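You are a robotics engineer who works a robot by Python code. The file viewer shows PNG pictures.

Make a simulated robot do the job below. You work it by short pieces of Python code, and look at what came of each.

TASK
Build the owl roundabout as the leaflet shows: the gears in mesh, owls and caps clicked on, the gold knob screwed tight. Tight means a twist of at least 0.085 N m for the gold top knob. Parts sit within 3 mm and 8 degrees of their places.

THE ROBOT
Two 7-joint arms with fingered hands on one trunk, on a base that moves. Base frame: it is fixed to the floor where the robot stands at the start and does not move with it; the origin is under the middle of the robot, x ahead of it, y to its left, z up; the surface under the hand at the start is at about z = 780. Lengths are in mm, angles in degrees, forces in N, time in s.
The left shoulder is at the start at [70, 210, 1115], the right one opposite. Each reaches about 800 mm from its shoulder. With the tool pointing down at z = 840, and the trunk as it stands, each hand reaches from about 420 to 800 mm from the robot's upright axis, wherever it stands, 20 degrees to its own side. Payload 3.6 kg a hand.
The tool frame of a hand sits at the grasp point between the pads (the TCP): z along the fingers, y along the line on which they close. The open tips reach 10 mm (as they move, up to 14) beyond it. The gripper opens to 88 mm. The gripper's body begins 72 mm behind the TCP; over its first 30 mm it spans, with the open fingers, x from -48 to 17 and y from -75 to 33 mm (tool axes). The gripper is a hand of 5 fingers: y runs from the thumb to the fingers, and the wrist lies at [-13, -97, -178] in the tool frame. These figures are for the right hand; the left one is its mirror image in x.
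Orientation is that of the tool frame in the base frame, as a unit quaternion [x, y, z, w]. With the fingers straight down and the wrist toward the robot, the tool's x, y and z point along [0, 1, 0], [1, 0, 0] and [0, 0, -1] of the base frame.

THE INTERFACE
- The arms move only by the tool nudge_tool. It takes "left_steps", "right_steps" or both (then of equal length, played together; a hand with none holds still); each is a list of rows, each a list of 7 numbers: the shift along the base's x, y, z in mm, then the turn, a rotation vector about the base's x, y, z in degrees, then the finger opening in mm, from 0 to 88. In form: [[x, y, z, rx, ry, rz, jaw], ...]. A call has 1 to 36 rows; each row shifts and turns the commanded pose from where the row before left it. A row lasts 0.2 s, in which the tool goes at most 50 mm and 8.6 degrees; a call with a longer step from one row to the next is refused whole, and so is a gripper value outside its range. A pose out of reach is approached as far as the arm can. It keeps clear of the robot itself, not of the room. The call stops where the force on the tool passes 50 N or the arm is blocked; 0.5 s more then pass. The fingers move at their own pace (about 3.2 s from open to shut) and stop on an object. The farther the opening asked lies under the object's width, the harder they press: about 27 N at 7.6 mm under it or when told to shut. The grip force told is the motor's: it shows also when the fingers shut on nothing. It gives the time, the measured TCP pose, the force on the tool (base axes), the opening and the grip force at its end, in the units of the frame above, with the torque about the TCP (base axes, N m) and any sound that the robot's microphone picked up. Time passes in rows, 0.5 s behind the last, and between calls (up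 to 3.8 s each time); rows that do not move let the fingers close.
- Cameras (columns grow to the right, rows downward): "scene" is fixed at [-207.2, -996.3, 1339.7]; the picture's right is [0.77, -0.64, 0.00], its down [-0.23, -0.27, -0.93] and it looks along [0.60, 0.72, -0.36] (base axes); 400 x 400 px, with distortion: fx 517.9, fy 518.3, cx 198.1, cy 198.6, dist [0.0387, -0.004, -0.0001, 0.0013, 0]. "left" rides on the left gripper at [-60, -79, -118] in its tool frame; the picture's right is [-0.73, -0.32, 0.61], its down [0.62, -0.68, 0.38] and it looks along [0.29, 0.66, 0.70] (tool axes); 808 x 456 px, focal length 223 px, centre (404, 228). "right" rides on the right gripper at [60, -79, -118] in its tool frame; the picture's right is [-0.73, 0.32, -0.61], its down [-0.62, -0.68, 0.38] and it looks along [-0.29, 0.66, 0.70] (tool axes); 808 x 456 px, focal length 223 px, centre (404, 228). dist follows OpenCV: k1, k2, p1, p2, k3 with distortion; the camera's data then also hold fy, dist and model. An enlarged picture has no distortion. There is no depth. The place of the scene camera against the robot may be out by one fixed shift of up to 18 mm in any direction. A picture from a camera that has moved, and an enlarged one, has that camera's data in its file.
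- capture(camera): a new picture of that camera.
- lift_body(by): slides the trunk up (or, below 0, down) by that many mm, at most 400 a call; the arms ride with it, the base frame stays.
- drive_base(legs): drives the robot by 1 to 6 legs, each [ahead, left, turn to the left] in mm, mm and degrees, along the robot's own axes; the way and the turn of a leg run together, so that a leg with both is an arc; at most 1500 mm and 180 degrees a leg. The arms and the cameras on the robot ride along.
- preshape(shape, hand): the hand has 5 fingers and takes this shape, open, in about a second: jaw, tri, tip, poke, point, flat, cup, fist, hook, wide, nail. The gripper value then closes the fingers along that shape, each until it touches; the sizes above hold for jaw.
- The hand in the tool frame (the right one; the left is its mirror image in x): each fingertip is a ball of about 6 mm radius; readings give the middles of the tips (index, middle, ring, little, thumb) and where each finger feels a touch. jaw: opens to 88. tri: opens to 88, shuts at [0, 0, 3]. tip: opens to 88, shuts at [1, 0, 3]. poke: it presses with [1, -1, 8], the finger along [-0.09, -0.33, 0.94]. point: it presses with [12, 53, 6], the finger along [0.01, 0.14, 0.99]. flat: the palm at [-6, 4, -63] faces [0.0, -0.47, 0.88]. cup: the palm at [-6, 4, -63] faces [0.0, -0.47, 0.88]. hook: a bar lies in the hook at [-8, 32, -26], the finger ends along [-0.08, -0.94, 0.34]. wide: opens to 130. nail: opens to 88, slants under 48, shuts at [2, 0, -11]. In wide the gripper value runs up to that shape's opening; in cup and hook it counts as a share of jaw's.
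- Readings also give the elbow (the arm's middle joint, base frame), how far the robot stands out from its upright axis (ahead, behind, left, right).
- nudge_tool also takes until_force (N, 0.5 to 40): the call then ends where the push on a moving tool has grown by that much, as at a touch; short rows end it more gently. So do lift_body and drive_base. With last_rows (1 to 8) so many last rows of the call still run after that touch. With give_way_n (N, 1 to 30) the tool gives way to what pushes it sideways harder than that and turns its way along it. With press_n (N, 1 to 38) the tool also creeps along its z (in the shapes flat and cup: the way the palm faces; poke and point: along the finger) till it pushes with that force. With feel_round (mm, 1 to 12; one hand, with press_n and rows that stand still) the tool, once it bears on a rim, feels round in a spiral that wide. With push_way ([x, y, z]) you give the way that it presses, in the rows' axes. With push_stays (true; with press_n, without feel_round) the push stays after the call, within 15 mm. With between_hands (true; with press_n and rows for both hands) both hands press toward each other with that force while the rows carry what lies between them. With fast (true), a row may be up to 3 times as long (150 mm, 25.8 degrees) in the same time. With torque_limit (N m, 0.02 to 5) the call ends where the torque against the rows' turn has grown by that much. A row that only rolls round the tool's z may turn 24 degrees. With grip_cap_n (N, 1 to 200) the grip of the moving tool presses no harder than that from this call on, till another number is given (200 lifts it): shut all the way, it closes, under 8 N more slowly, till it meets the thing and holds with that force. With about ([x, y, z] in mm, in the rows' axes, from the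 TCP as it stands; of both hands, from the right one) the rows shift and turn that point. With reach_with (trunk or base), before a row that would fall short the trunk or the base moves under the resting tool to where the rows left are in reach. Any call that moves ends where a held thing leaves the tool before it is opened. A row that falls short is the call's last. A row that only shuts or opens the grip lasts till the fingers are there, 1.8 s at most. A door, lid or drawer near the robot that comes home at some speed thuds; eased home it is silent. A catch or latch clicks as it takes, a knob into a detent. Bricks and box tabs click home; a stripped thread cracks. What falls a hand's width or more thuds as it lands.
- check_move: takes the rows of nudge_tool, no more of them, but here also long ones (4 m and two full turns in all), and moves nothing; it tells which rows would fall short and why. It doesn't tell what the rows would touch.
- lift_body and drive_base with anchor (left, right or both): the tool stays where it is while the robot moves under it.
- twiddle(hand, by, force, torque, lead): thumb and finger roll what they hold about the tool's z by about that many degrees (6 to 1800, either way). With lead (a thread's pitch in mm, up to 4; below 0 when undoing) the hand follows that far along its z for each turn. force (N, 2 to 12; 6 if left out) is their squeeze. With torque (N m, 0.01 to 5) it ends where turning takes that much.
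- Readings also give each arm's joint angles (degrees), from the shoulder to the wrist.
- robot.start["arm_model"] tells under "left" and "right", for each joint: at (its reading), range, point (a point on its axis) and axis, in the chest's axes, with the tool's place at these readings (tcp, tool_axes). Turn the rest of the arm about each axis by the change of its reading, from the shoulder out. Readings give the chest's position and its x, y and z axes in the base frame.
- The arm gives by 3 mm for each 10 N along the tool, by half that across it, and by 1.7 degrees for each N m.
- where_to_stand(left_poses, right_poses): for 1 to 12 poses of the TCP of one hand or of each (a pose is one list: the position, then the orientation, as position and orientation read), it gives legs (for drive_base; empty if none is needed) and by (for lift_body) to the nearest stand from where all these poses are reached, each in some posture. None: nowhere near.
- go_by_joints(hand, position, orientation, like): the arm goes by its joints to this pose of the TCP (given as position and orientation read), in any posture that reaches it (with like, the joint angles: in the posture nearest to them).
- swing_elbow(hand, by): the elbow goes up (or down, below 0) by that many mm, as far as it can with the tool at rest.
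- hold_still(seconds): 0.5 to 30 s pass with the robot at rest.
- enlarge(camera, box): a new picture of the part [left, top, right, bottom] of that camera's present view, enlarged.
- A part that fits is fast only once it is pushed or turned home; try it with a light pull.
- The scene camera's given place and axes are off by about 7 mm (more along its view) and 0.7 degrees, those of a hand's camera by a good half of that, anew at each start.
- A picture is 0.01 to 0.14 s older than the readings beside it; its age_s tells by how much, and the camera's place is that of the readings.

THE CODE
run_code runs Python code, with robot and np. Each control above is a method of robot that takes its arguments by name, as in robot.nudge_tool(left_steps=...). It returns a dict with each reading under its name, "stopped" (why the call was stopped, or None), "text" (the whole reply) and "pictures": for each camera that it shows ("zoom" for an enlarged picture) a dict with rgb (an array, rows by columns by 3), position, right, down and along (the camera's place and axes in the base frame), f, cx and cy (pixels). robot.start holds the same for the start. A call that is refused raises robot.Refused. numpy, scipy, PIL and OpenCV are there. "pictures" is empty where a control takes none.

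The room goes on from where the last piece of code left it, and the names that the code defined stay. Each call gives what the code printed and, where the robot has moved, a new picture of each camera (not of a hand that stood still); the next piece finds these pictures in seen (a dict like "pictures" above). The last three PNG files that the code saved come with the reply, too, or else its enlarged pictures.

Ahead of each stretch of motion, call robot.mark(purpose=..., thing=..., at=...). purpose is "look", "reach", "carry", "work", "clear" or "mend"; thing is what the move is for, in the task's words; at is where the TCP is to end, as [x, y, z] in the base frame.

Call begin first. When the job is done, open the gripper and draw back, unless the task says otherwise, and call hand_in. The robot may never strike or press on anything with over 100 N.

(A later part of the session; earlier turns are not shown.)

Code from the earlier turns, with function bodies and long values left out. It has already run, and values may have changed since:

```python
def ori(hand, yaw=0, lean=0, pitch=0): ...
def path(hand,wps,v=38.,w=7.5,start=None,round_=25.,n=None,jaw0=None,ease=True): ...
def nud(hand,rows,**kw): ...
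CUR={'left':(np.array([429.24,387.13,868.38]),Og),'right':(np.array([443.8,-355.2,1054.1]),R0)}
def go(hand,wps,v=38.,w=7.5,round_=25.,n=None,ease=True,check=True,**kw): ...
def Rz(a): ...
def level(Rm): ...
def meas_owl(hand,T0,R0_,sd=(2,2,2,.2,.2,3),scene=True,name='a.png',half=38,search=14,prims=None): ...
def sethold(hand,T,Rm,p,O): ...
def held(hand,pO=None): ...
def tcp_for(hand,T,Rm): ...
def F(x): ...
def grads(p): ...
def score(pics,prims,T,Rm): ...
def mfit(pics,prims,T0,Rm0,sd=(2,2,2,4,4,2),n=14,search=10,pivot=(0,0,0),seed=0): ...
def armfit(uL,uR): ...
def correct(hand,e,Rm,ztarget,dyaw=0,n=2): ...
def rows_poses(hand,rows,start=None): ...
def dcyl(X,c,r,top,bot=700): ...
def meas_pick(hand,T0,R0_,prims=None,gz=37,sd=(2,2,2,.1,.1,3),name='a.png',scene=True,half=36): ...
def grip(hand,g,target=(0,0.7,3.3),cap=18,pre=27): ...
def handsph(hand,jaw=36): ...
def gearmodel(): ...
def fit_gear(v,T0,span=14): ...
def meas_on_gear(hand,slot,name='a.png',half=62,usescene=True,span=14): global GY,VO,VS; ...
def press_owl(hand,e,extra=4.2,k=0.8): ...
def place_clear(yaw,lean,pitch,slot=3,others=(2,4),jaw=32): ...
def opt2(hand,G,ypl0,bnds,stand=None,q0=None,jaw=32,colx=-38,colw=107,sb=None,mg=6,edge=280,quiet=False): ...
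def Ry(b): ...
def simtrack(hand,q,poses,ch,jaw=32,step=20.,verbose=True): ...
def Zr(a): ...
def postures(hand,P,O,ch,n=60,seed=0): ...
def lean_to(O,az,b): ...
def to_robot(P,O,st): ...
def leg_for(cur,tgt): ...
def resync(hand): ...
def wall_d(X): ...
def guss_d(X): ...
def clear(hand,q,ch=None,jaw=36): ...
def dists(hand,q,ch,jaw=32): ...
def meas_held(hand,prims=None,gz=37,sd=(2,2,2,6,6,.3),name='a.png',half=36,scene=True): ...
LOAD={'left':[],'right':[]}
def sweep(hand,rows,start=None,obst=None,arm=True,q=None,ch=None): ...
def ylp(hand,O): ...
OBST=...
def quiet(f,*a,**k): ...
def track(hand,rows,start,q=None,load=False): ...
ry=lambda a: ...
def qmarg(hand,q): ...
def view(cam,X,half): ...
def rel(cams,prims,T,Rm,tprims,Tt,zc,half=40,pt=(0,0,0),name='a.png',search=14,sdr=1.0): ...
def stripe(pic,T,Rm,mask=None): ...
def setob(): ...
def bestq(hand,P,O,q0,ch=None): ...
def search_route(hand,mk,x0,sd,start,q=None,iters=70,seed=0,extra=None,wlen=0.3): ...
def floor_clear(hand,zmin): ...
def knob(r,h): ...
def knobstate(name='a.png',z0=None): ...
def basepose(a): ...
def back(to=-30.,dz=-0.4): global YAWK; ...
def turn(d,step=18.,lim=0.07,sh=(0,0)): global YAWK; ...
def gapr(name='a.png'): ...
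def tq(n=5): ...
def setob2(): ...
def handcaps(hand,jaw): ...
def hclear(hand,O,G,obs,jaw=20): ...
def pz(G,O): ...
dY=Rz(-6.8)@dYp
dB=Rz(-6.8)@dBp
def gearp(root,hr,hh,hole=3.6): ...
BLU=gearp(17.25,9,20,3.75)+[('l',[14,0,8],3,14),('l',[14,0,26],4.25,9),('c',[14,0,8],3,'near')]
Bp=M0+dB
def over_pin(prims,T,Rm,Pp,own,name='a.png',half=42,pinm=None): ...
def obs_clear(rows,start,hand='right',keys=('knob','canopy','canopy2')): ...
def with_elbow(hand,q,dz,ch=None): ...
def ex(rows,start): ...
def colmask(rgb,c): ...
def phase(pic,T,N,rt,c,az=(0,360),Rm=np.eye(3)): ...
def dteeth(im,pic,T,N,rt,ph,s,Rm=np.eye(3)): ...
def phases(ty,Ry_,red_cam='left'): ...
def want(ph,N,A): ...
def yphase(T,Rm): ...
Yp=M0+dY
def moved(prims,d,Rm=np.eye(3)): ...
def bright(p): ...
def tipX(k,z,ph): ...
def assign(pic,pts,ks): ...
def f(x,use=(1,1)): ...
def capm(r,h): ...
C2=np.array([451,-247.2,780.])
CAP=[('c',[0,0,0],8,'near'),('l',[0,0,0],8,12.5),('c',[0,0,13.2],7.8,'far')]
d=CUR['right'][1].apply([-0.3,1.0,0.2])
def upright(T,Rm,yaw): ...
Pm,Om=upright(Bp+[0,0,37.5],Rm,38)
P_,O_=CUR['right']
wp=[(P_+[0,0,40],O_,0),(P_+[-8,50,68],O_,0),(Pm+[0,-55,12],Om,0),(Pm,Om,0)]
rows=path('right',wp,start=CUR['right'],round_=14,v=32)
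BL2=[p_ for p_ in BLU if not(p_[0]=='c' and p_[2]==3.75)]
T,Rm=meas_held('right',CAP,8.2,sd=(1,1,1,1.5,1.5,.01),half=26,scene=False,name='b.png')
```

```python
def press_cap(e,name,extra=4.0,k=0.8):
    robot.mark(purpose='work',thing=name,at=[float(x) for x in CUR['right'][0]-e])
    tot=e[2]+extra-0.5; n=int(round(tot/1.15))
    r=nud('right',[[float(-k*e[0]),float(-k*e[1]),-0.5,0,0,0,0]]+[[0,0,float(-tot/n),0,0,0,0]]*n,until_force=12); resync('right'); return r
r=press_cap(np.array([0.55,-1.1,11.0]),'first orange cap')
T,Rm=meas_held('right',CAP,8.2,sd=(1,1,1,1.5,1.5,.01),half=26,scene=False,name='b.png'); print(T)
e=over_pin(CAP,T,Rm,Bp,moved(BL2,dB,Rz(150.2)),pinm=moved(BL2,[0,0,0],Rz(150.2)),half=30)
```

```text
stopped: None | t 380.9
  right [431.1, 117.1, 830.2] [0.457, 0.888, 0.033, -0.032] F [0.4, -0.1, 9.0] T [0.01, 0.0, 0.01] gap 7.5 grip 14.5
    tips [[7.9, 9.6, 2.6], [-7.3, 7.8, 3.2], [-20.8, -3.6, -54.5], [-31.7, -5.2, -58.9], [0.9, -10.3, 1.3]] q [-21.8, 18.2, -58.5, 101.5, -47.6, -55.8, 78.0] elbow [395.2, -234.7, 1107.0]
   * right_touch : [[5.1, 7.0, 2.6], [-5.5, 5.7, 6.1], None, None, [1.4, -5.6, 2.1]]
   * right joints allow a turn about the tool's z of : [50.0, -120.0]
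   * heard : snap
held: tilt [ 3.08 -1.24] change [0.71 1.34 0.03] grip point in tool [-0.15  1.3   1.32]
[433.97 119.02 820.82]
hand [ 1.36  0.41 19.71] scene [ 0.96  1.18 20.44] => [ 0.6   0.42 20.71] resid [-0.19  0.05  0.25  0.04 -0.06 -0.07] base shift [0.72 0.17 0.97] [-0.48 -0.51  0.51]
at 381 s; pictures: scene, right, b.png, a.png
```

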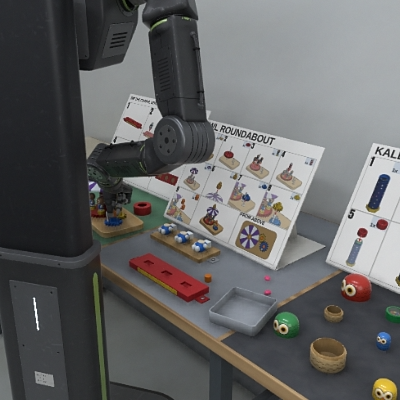

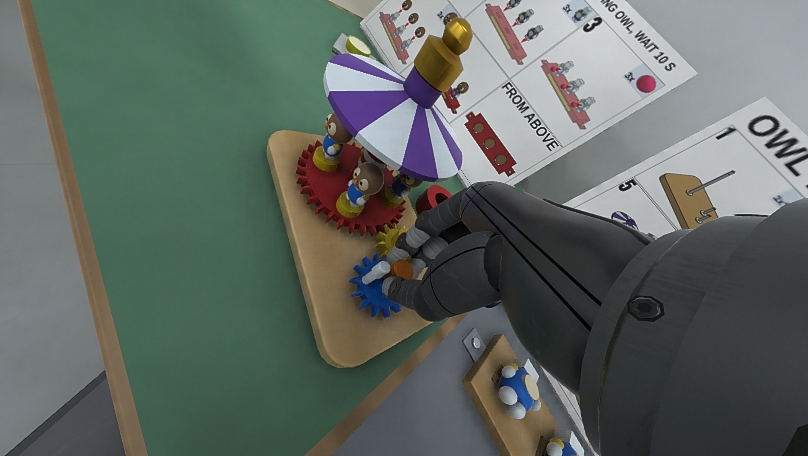

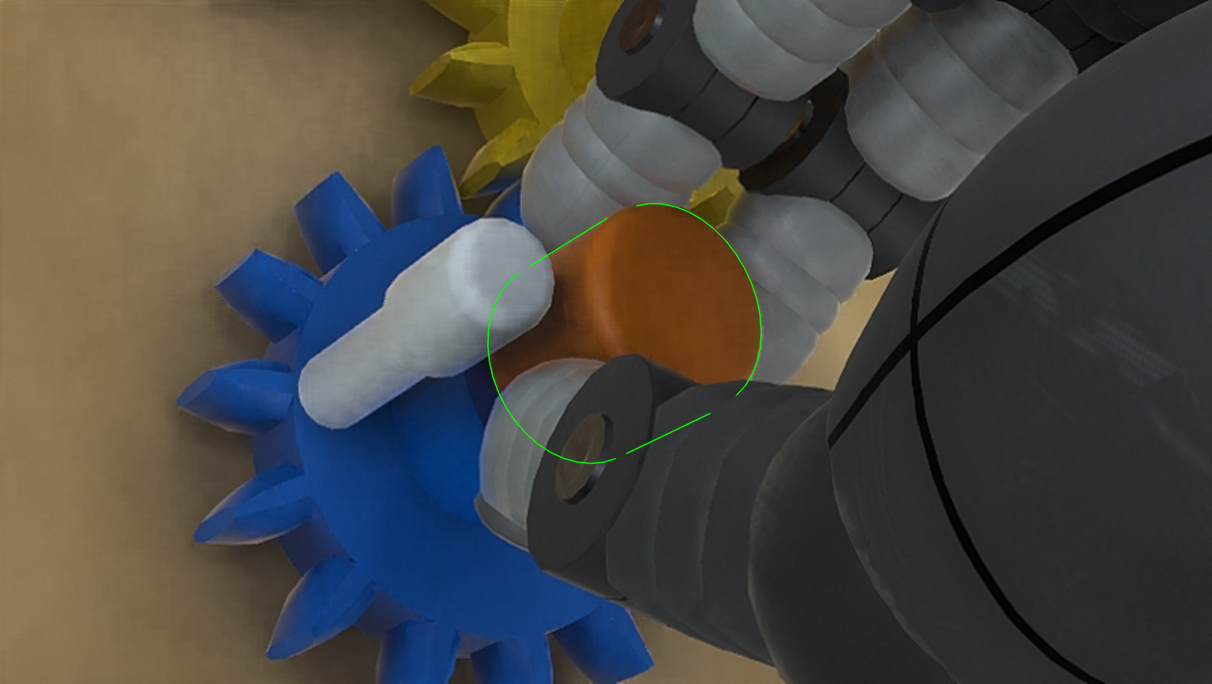

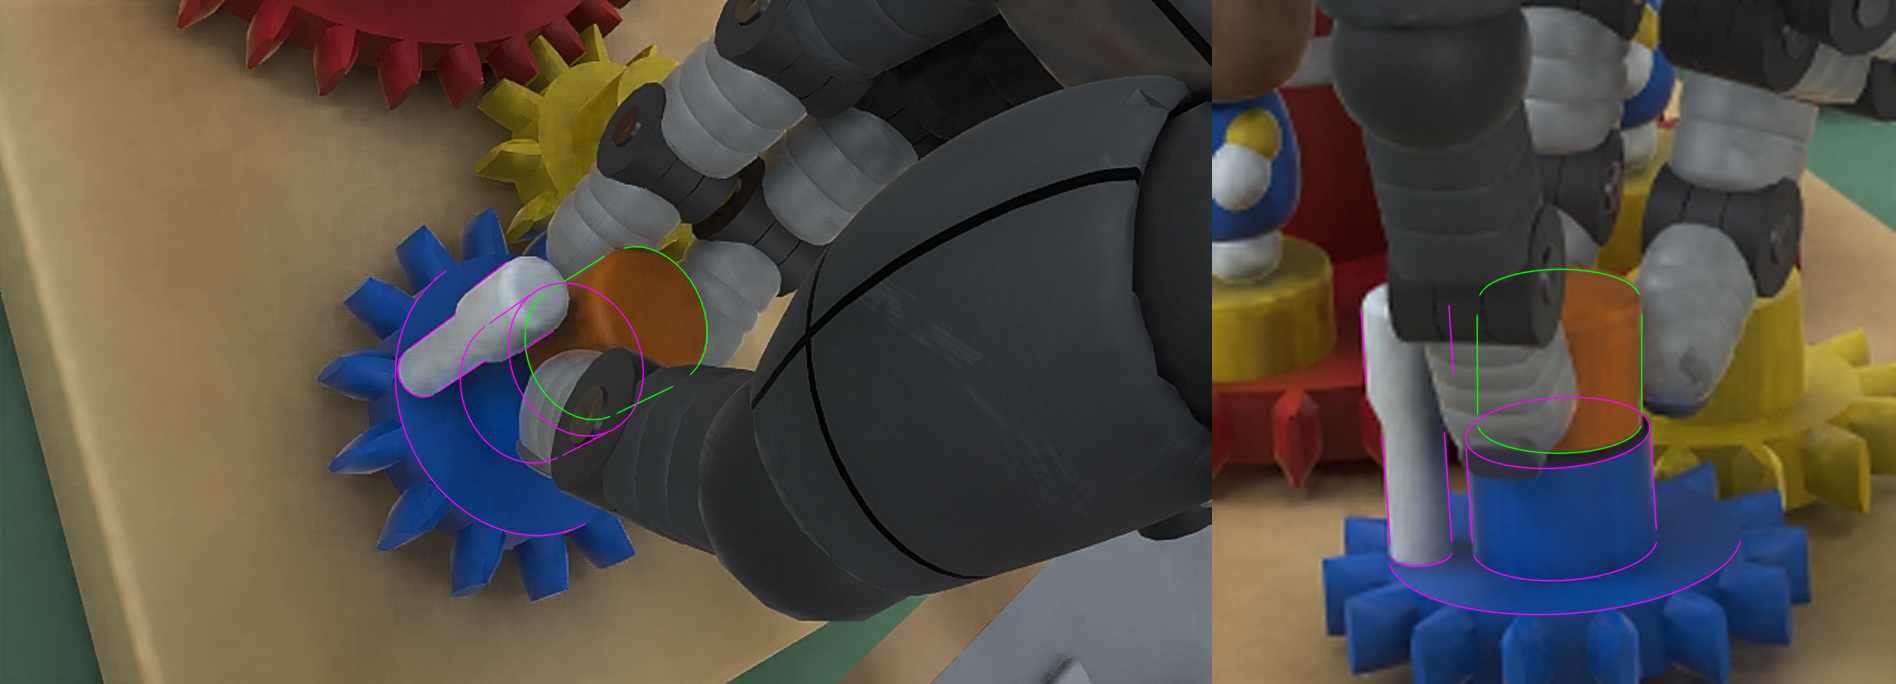

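```python
r=nud('right',[[0,0,2.2,0,0,0,0],[0,0,1.6,0,0,0,0],[0,0,1.1,0,0,0,0],[0,0,0,0,0,0,0],[0,0,0,0,0,0,0]]); resync('right')
T,Rm=meas_held('right',CAP,8.2,sd=(1,1,1,1.5,1.5,.01),half=26,scene=False,name='b.png'); print(T)
e=over_pin(CAP,T,Rm,Bp,moved(BL2,dB,Rz(150.2)),pinm=moved(BL2,[0,0,0],Rz(150.2)),half=30)
```

```text
stopped: None | t 381.9
  right [431.5, 118.1, 831.8] [0.457, 0.888, 0.032, -0.032] F [-0.5, -1.5, -3.9] T [-0.03, -0.02, -0.04] gap 6.5 grip 13.7
    tips [[7.9, 9.6, 2.6], [-7.3, 7.8, 3.2], [-20.8, -3.6, -54.5], [-31.7, -5.2, -58.9], [-0.1, -9.7, 3.5]] q [-21.9, 18.1, -58.5, 101.8, -47.4, -56.2, 77.5] elbow [395.2, -234.7, 1107.0]
   * left_mean force : [-0.01, -0.28, -0.13]
   * right_mean force : [0.05, -1.23, -2.85]
   * right_touch : [[5.8, 7.0, 2.6], [-5.7, 5.3, 4.9], None, None, [-0.2, -7.0, 1.7]]
   * right joints allow a turn about the tool's z of : [50.0, -120.0]
held: tilt [ 0.59 -0.96] change [-0.03 -2.58  0.02] grip point in tool [-0.18  0.53  2.24]
[431.69 119.54 820.57]
hand [ 1.33  0.16 19.32] scene [ 0.75  1.08 20.56] => [ 0.28  0.18 20.8 ] resid [-0.21  0.06  0.41  0.   -0.07 -0.15] base shift [-1.46  0.96  1.01] [-0.81 -0.99  0.8 ]
at 382 s; pictures: scene, b.png, a.png
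```

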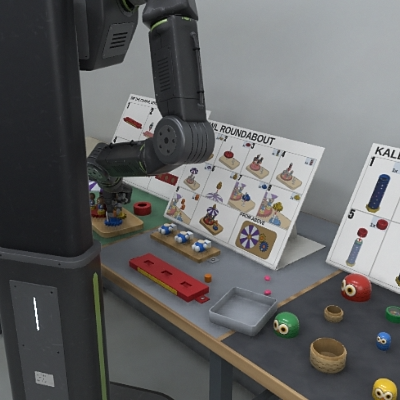

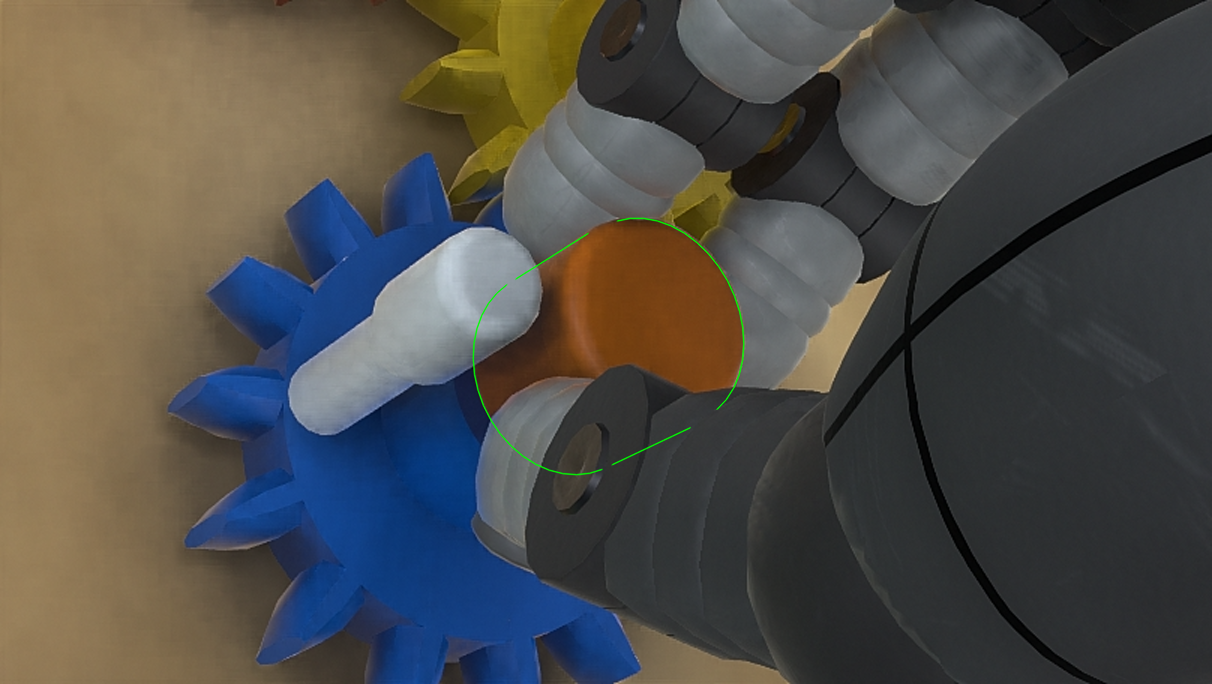

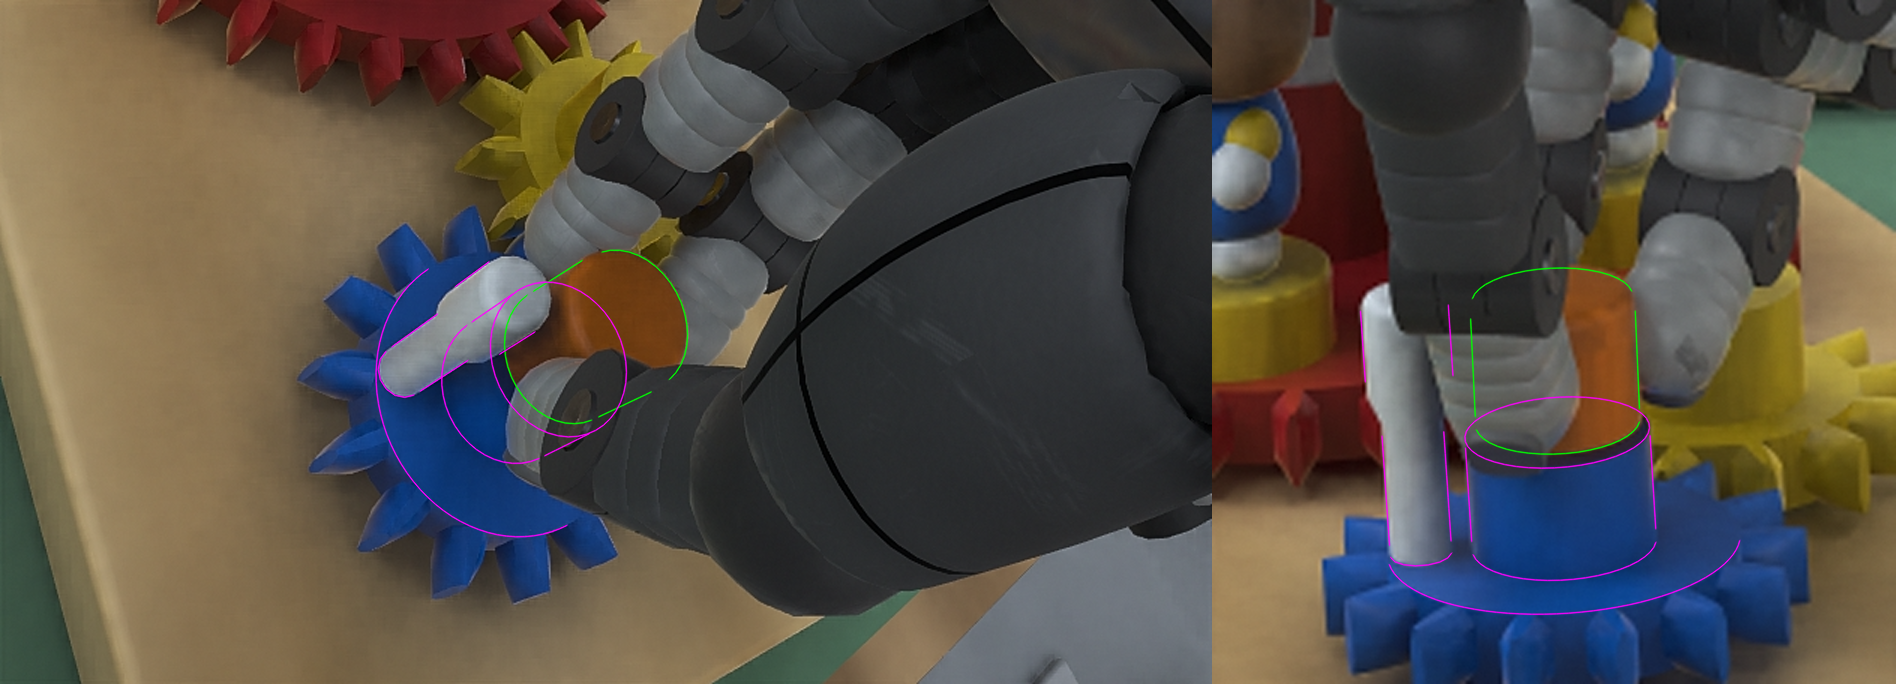

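```python
LOAD['right']=[]; OBST['capB']=(Bp[:2],8,835)
P_,O_=CUR['right']; OC2=ori('right',36,15,-1.0); PC2=C2+[0,0,8.5]-OC2.apply([0,.3,3])
robot.mark(purpose="clear",thing="first orange cap",at=[float(x) for x in P_+[0,-50,40]])
r=nud('right',[[0,0,-0.8,0,0,0,0],[0,0,0,0,0,0,21]]); CUR['right']=(P_-[0,0,.5],O_)
wp=[(P_+[0,-1.5,24],O_,21),(P_+[2,-55,36],O_,26),(PC2+[0,14,58],OC2,26),(PC2+[0,0,22],OC2,26)]
rows=path('right',wp,start=CUR['right'],round_=11,v=34,jaw0=21); sweep('right',rows)
robot.mark(purpose="reach",thing="second orange cap",at=[float(x) for x in PC2])
r=go('right',wp,round_=11,v=34)
g,Rm=meas_pick('right',C2,np.eye(3),CAP,8.5,sd=(2,2,1,.1,.1,.01),half=26,scene=False,name='b.png')
r=go('right',[(PC2+[0,0,1.2],OC2,26)],v=12,until_force=3)
g,Rm=meas_pick('right',C2,np.eye(3),CAP,8.5,sd=(2,2,1,.1,.1,.01),half=26,scene=True)
```

```text
stopped: None | t 383.7
  right [431.7, 118.0, 831.6] [0.457, 0.888, 0.032, -0.032] F [-0.5, -0.4, 0.3] T [-0.01, 0.0, 0.0] gap 20.4 grip 0.1
    tips [[6.5, 17.0, 3.4], [-7.8, 16.0, 3.3], [-20.9, -6.2, -46.9], [-30.5, -6.3, -51.2], [-0.4, -16.4, 2.7]] q [-21.9, 18.2, -58.4, 101.8, -47.4, -56.1, 77.6] elbow [395.2, -234.7, 1107.0]
   * right joints allow a turn about the tool's z of : [50.0, -120.0]
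{'canopy': (6.4, 6, 1.0), 'canopy1': (14.3, 6, 1.0), 'canopy2': (28.2, 6, 1.0), 'red': (24.4, 0, 0.0), 'owls': (16.7, 6, 0.0), 'pinY': (6.1, 4, 0.0), 'pinB': (5.4, 2, 0.0), 'handle': (3.8, 2, 0.0), 'bhub': (3.3, 2, 0.0), 'blue': (12.2, 2, 0.0), 'yhub': (10.0, 1, 0.0), 'yel': (12.7, 1, 0.0), 'capB': (0.7, 2, 0.0)} q end [ -47.   61.  -52.   90. -104.  -40.  169.] elbow [ 482. -400. 1263.] ik err 0.2 limit (3, 7, 14.7)
stopped: None | t 387.9
  right [450.2, -247.7, 813.7] [0.452, 0.882, 0.053, -0.119] F [-0.3, -0.2, -0.3] T [0.03, -0.01, -0.01] gap 24.2 grip 0.0
    tips [[6.0, 19.3, 2.7], [-8.5, 18.5, 2.8], [-21.1, -5.1, -45.8], [-30.1, -6.5, -51.3], [0.4, -18.4, 2.6]] q [-46.6, 61.5, -53.1, 89.8, -103.6, -41.4, 168.5] elbow [487.5, -400.3, 1262.4]
   * right joints allow a turn about the tool's z of : [150.0, -110.0]
    CUR [ 451.25 -247.97  813.4 ] cam-derived [ 450.6  -248.43  813.52] rot err [ 0.08  0.1  -0.32]
seen at [ 450.29 -248.98  778.11] tilt [-0.01 -0.04] yaw -0.0 grip point in tool [-7.29 -0.09 25.92]
stopped: None | t 389.5
  right [451.1, -250.1, 792.2] [0.452, 0.883, 0.053, -0.119] F [0.7, 1.3, 2.1] T [0.0, -0.02, 0.02] gap 24.1 grip 0.0
    tips [[6.0, 19.3, 2.7], [-8.5, 18.5, 2.8], [-21.1, -5.1, -45.8], [-30.1, -6.5, -51.3], [0.4, -18.4, 2.6]] q [-42.8, 57.9, -54.8, 83.5, -107.3, -40.6, 172.6] elbow [477.0, -392.7, 1242.8]
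   * right_touch : [None, [-11.3, 16.5, 9.1], None, None, None]
   * right joints allow a turn about the tool's z of : [160.0, -120.0]
    CUR [ 451.25 -247.97  792.6 ] cam-derived [ 452.87 -248.97  791.57] rot err [ 0.25  0.04 -0.18]
seen at [ 450.7  -248.47  779.84] tilt [-0.09  0.08] yaw 0.0 grip point in tool [ 0.78 -1.43  3.58]
at 389 s; pictures: scene, right, b.png, a.png
```

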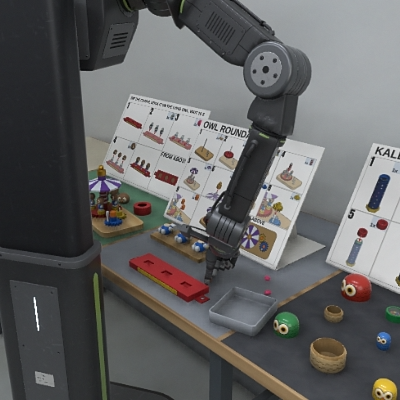

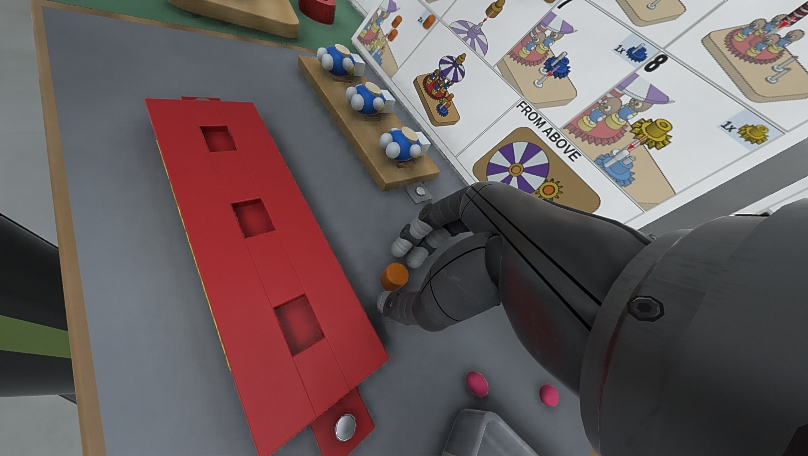

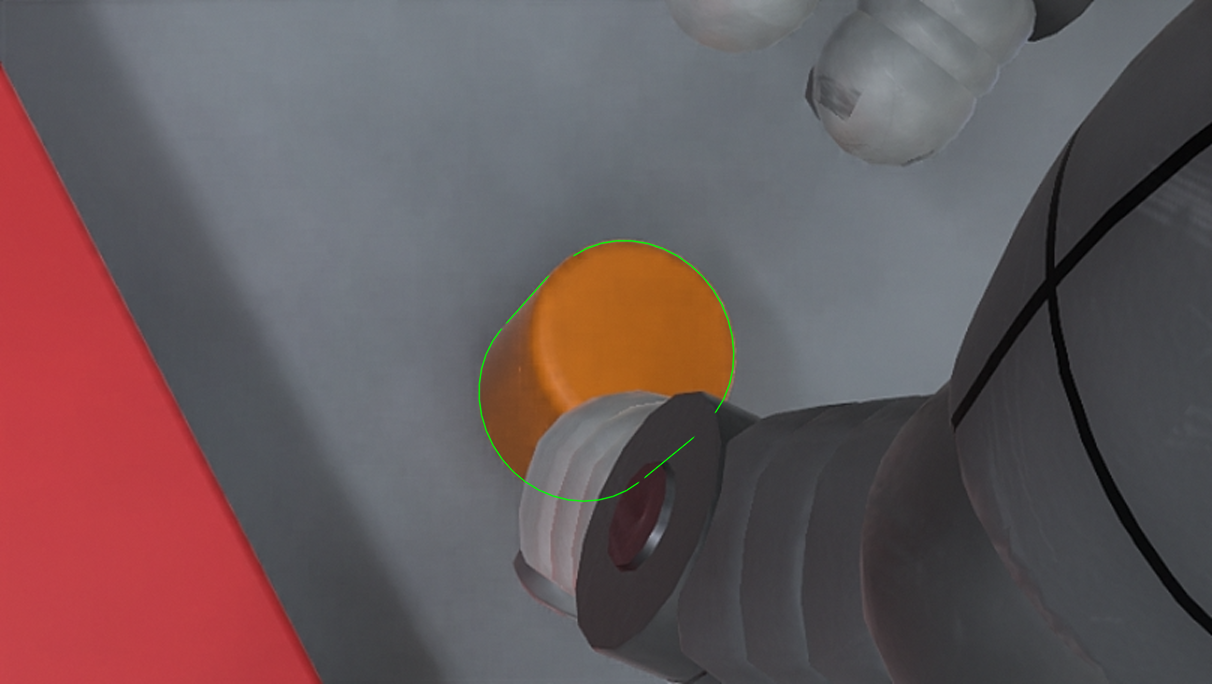

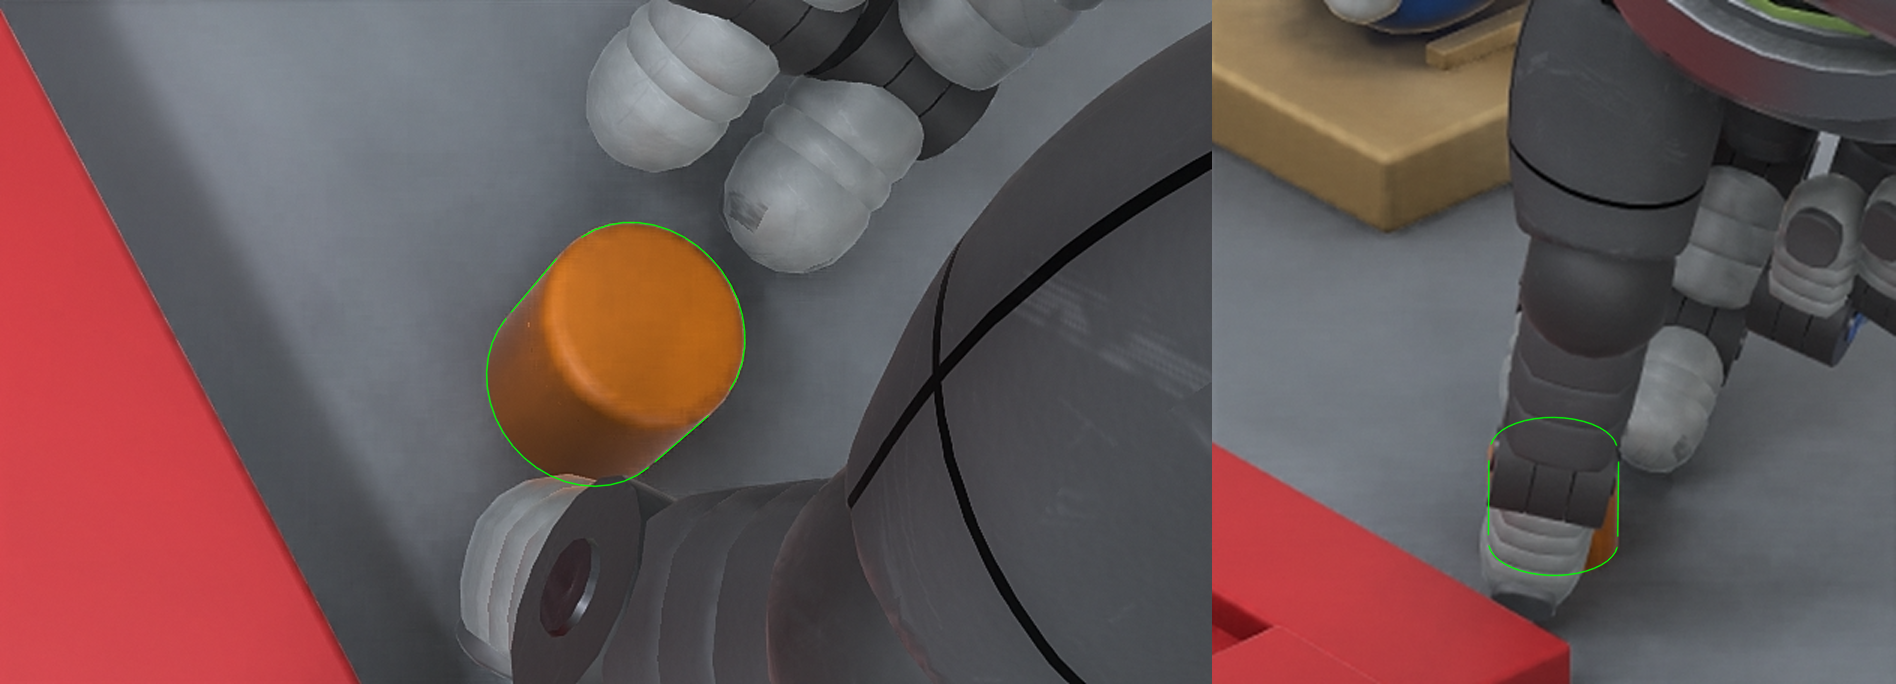

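```python
O2=ori('right',36,13.5,-0.5); d=CUR['right'][1].apply([0.5,-1.2,0]); d[2]=0.25
rv=(O2*CUR['right'][1].inv()).as_rotvec(degrees=True)
r=nud('right',[[*map(float,d),*map(float,rv),22],[0,0,0,0,0,0,0],[0,0,0,0,0,0,0]],grip_cap_n=14); resync('right')
T,Rm=meas_held('right',CAP,9,sd=(2,2,2,3,3,.01),half=26,scene=True); print(T)
Pm,Om=upright(Yp+[0,-1,38],Rm,4); print(ylp('right',Om))
for l_ in (14,10,7,4):
    print(l_,[round(hclear('right',ori('right',4,l_,1),Yp+[0,0,29+h],[OBST[k] for k in ('knob','canopy','canopy1','canopy2','capB','handle')],j),1) for h in (17,8,0) for j in (10,22)])
```

```text
stopped: None | t 390.9
  right [449.3, -250.2, 791.4] [0.451, 0.884, 0.05, -0.107] F [-0.1, -0.3, 1.0] T [0.02, 0.02, -0.01] gap 17.3 grip 9.8
    tips [[6.9, 13.5, 3.7], [-6.8, 13.0, 2.0], [-21.3, -6.5, -53.0], [-30.0, -6.9, -56.6], [-0.5, -7.9, 1.1]] q [-43.7, 57.3, -54.0, 83.9, -105.8, -41.0, 169.5] elbow [472.6, -395.7, 1241.6]
   * left_mean force : [-0.08, -0.13, -0.03]
   * right_mean force : [-0.1, 0.05, 0.03]
   * right_touch : [[5.2, 10.7, 1.7], [-5.5, 9.6, 1.0], None, None, [1.0, -4.3, 0.3]]
   * right joints allow a turn about the tool's z of : [160.0, -120.0]
held: tilt [2.46 2.4 ] change [-1.27  3.77  0.16] grip point in tool [0.84 2.9  0.94]
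[ 451.17 -247.99  781.21]
[ 4.  14.2  2.9]
14 [9.5, 11.4, 11.5, 8.8, 7.2, 4.5]
10 [7.7, 9.6, 8.5, 9.2, 8.2, 5.2]
7 [6.3, 8.3, 6.2, 7.2, 5.9, 5.8]
4 [5.1, 7.0, 4.0, 5.0, 3.1, 3.6]
at 391 s; pictures: scene, right, a.png
```

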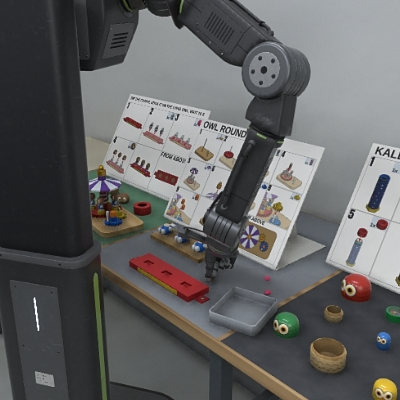

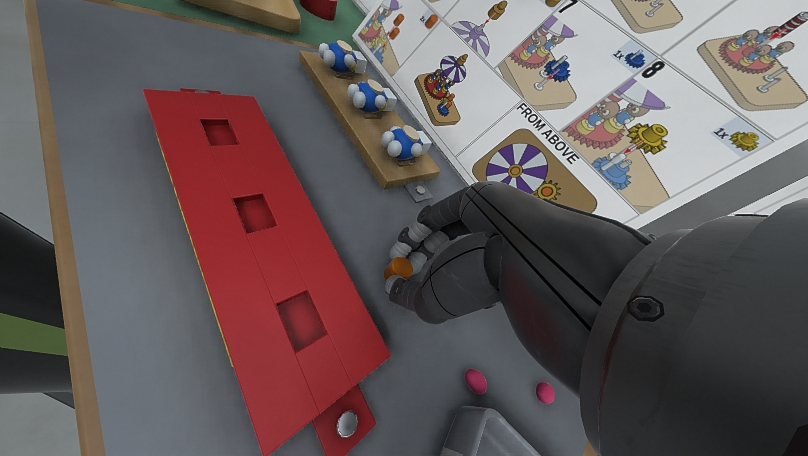

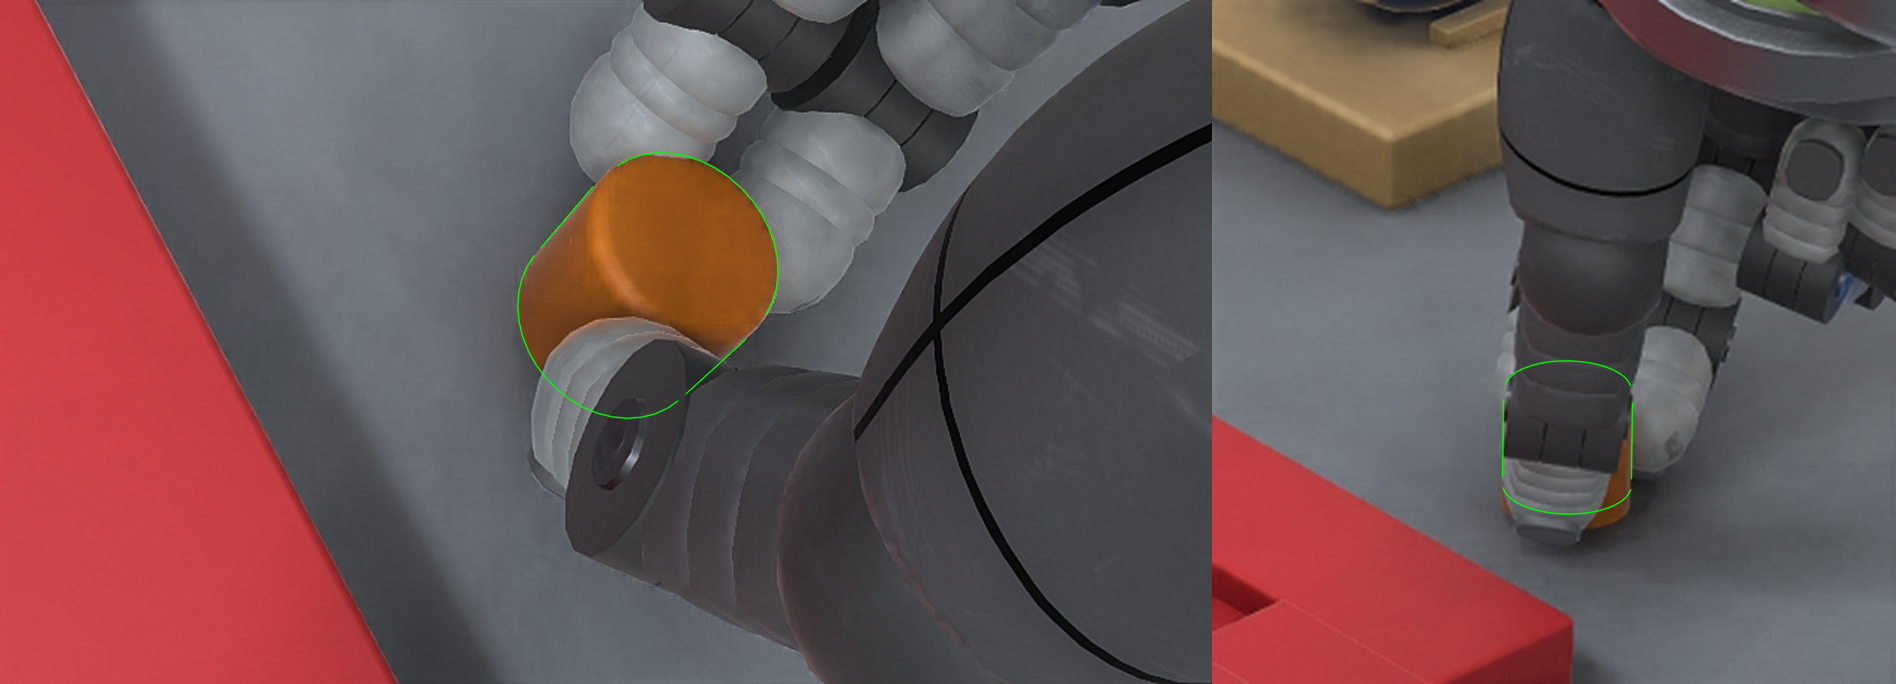

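```python
robot.mark(purpose="carry",thing="second orange cap",at=[float(x) for x in Pm-[0,0,17]])
r=nud('right',[[0,0,2,0,0,0,0],[0,0,3,0,0,0,0],[0,0,3,0,0,0,0]]); resync('right')
T,Rm=meas_held('right',CAP,9,sd=(2,2,1.5,4,4,.01),half=26,scene=True); print(T)
Pm,Om=upright(Yp+[0,-1,38],Rm,4); print(ylp('right',Om))
```

```text
stopped: None | t 392.0
  right [449.7, -251.1, 800.4] [0.452, 0.884, 0.049, -0.107] F [-0.2, -0.1, 0.7] T [-0.01, 0.02, 0.0] gap 17.7 grip 10.0
    tips [[6.9, 13.5, 3.7], [-6.4, 12.0, 2.5], [-20.9, -4.4, -54.0], [-30.2, -4.3, -58.8], [-0.5, -7.9, 1.1]] q [-45.0, 58.7, -53.3, 86.3, -104.2, -41.2, 167.9] elbow [477.3, -395.9, 1248.3]
   * right_touch : [[5.9, 10.7, 1.6], [-3.7, 8.5, 0.7], None, None, [1.2, -4.4, 0.2]]
   * right joints allow a turn about the tool's z of : [150.0, -120.0]
held: tilt [2.54 2.79] change [-0.35  0.08  0.01] grip point in tool [1.14 2.75 0.76]
[ 452.   -245.71  791.25]
[ 4.  14.4  3.1]
at 392 s; pictures: scene, right, a.png
```

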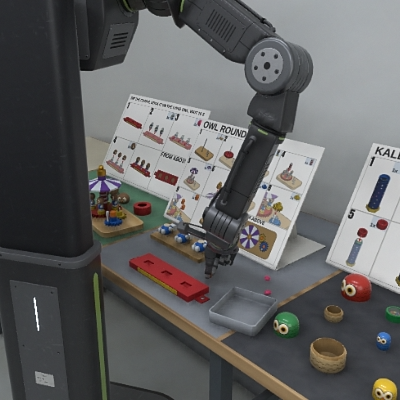

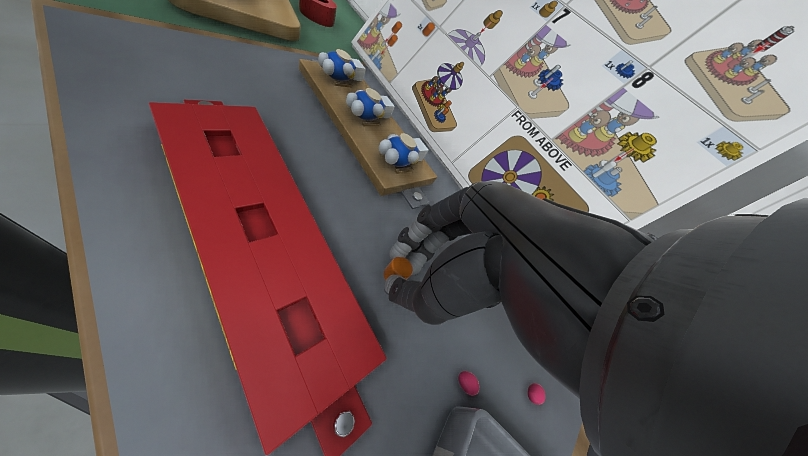

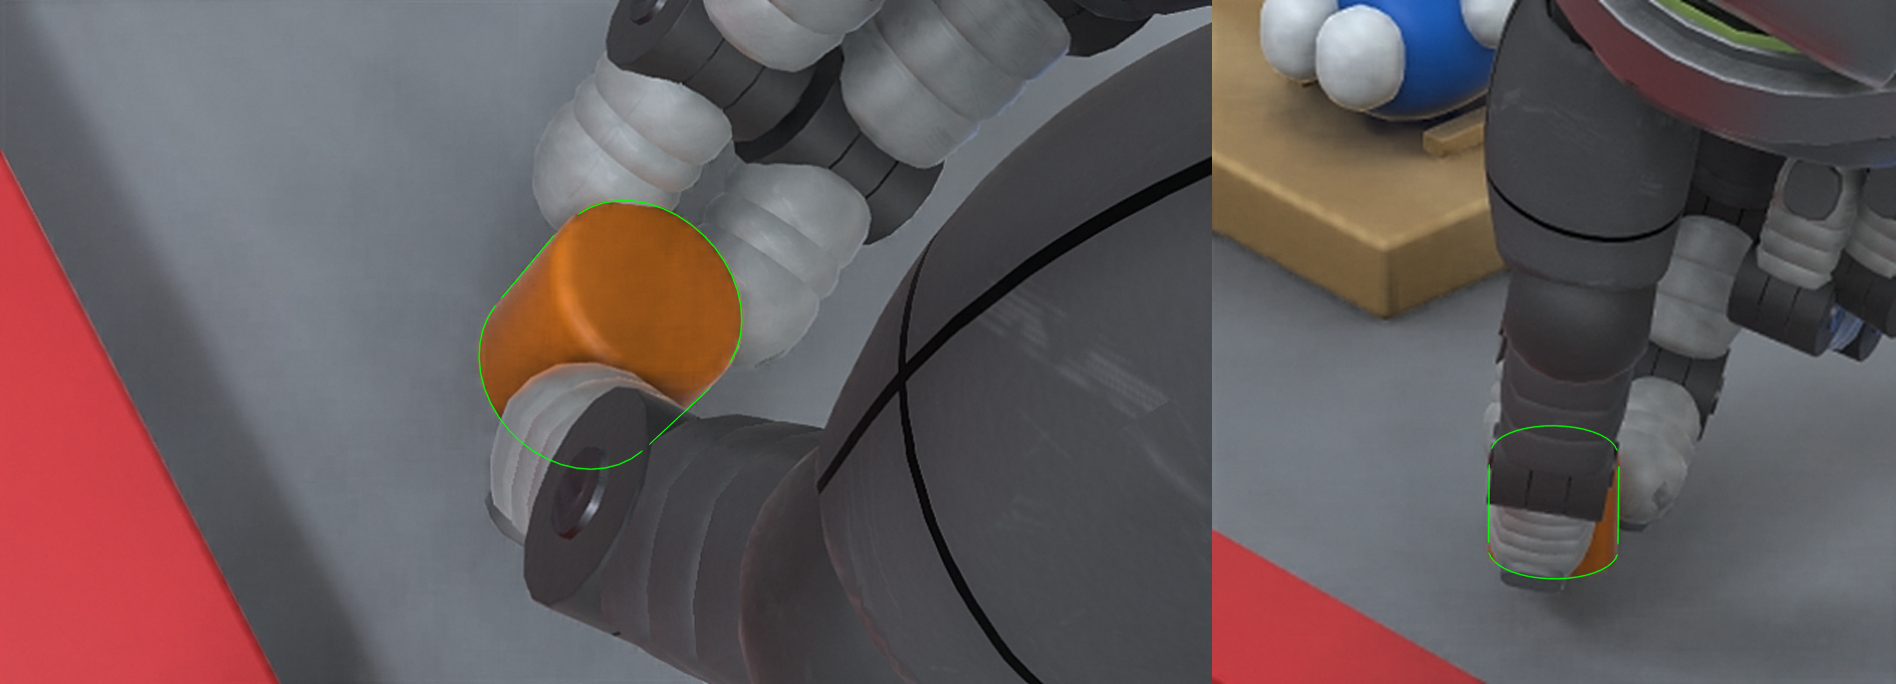

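```python
LOAD['right']=[(0,0,7,8)]
Pm,Om=upright(Yp+[0,-0.5,38],Rm,2)
P_,O_=CUR['right']
wp=[(P_+[0,4,34],O_,0),(P_+[-6,70,62],O_,0),(Pm+[0,-60,12],Om,0),(Pm,Om,0)]
rows=path('right',wp,start=CUR['right'],round_=14,v=32); sweep('right',rows)
r=go('right',wp,round_=14,v=32)
T,Rm=meas_held('right',CAP,9,sd=(1.5,1.5,1.5,3,3,.01),half=26,scene=False,name='b.png'); print(T)
Y2=[('c',[0,0,20],9,'near'),('c',[0,0,8],9,'near'),('l',[0,0,8],9,12),('l',[0,0,20],3.25,8.5)]
OWN2=moved(BL2[1:],dB,Rz(150.2))+moved(CAP[1:],dB+[0,0,20.8])
e=over_pin(CAP,T,Rm,Yp,OWN2,pinm=Y2+moved(BL2[1:]+moved(CAP,[0,0,20.8]),dB-dY,Rz(150.2)),half=42)
```

```text
{'knob': (43.3, 0, 16.0), 'canopy': (11.9, 6, 16.0), 'canopy1': (19.9, 6, 16.0), 'canopy2': (33.4, 3, 16.0), 'red': (32.2, 2, 16.0), 'owls': (13.1, 0, 16.0), 'pinY': (9.3, 1, 16.0), 'pinB': (15.0, 2, 14.7), 'handle': (19.2, 2, 15.0), 'bhub': (21.0, 2, 15.0), 'blue': (28.7, 2, 16.0), 'yhub': (16.6, 1, 16.0), 'yel': (28.2, 1, 16.0), 'capB': (8.3, 2, 14.7), 'load:canopy': (29.0, '', 16.0), 'load:canopy1': (32.9, '', 16.0), 'load:canopy2': (42.2, '', 16.0), 'load:red': (32.1, '', 16.0), 'load:owls': (16.4, '', 16.0), 'load:pinY': (7.0, '', 16.0), 'load:pinB': (26.6, '', 14.7), 'load:handle': (33.7, '', 14.7), 'load:bhub': (28.9, '', 14.7), 'load:blue': (31.9, '', 15.7), 'load:yhub': (17.0, '', 16.0), 'load:yel': (28.9, '', 16.0), 'load:capB': (20.1, '', 14.7)} q end [-25.   6. -51.  98. -59. -65. 103.] elbow [ 345. -198. 1104.] ik err 0.2 limit (4, 7, 0.0)
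stopped: None | t 396.3
  right [461.3, 138.7, 847.0] [0.685, 0.718, 0.106, -0.071] F [1.0, -0.5, 0.5] T [0.01, 0.01, -0.03] gap 12.5 grip 9.7
    tips [[7.9, 12.9, 2.9], [-6.9, 10.9, 2.5], [-20.6, -3.2, -54.8], [-30.2, -4.3, -58.8], [0.8, -8.2, 2.2]] q [-23.9, 8.0, -53.1, 97.7, -58.0, -66.5, 104.8] elbow [357.8, -200.1, 1102.0]
   * right_touch : [[5.6, 10.4, 1.8], [-4.3, 8.6, 2.9], None, None, [1.2, -4.5, 1.4]]
   * right joints allow a turn about the tool's z of : [30.0, -160.0]
    CUR [461.27 139.66 847.49] cam-derived [461.44 139.75 846.22] rot err [0.09 0.11 0.23]
held: tilt [ 1.26 -1.22] change [ 1.13  1.14 -0.01] grip point in tool [1.35 1.93 1.12]
[463.16 141.6  836.58]
hand [-0.51  0.17 34.96] scene [-0.81  0.2  35.99] => [-0.86  0.29 35.82] resid [ 0.01  0.03  0.28 -0.1  -0.   -0.13] base shift [ 0.16 -0.23  0.73] [-0.64 -0.67  0.59]
at 396 s; pictures: scene, right, b.png, a.png
```

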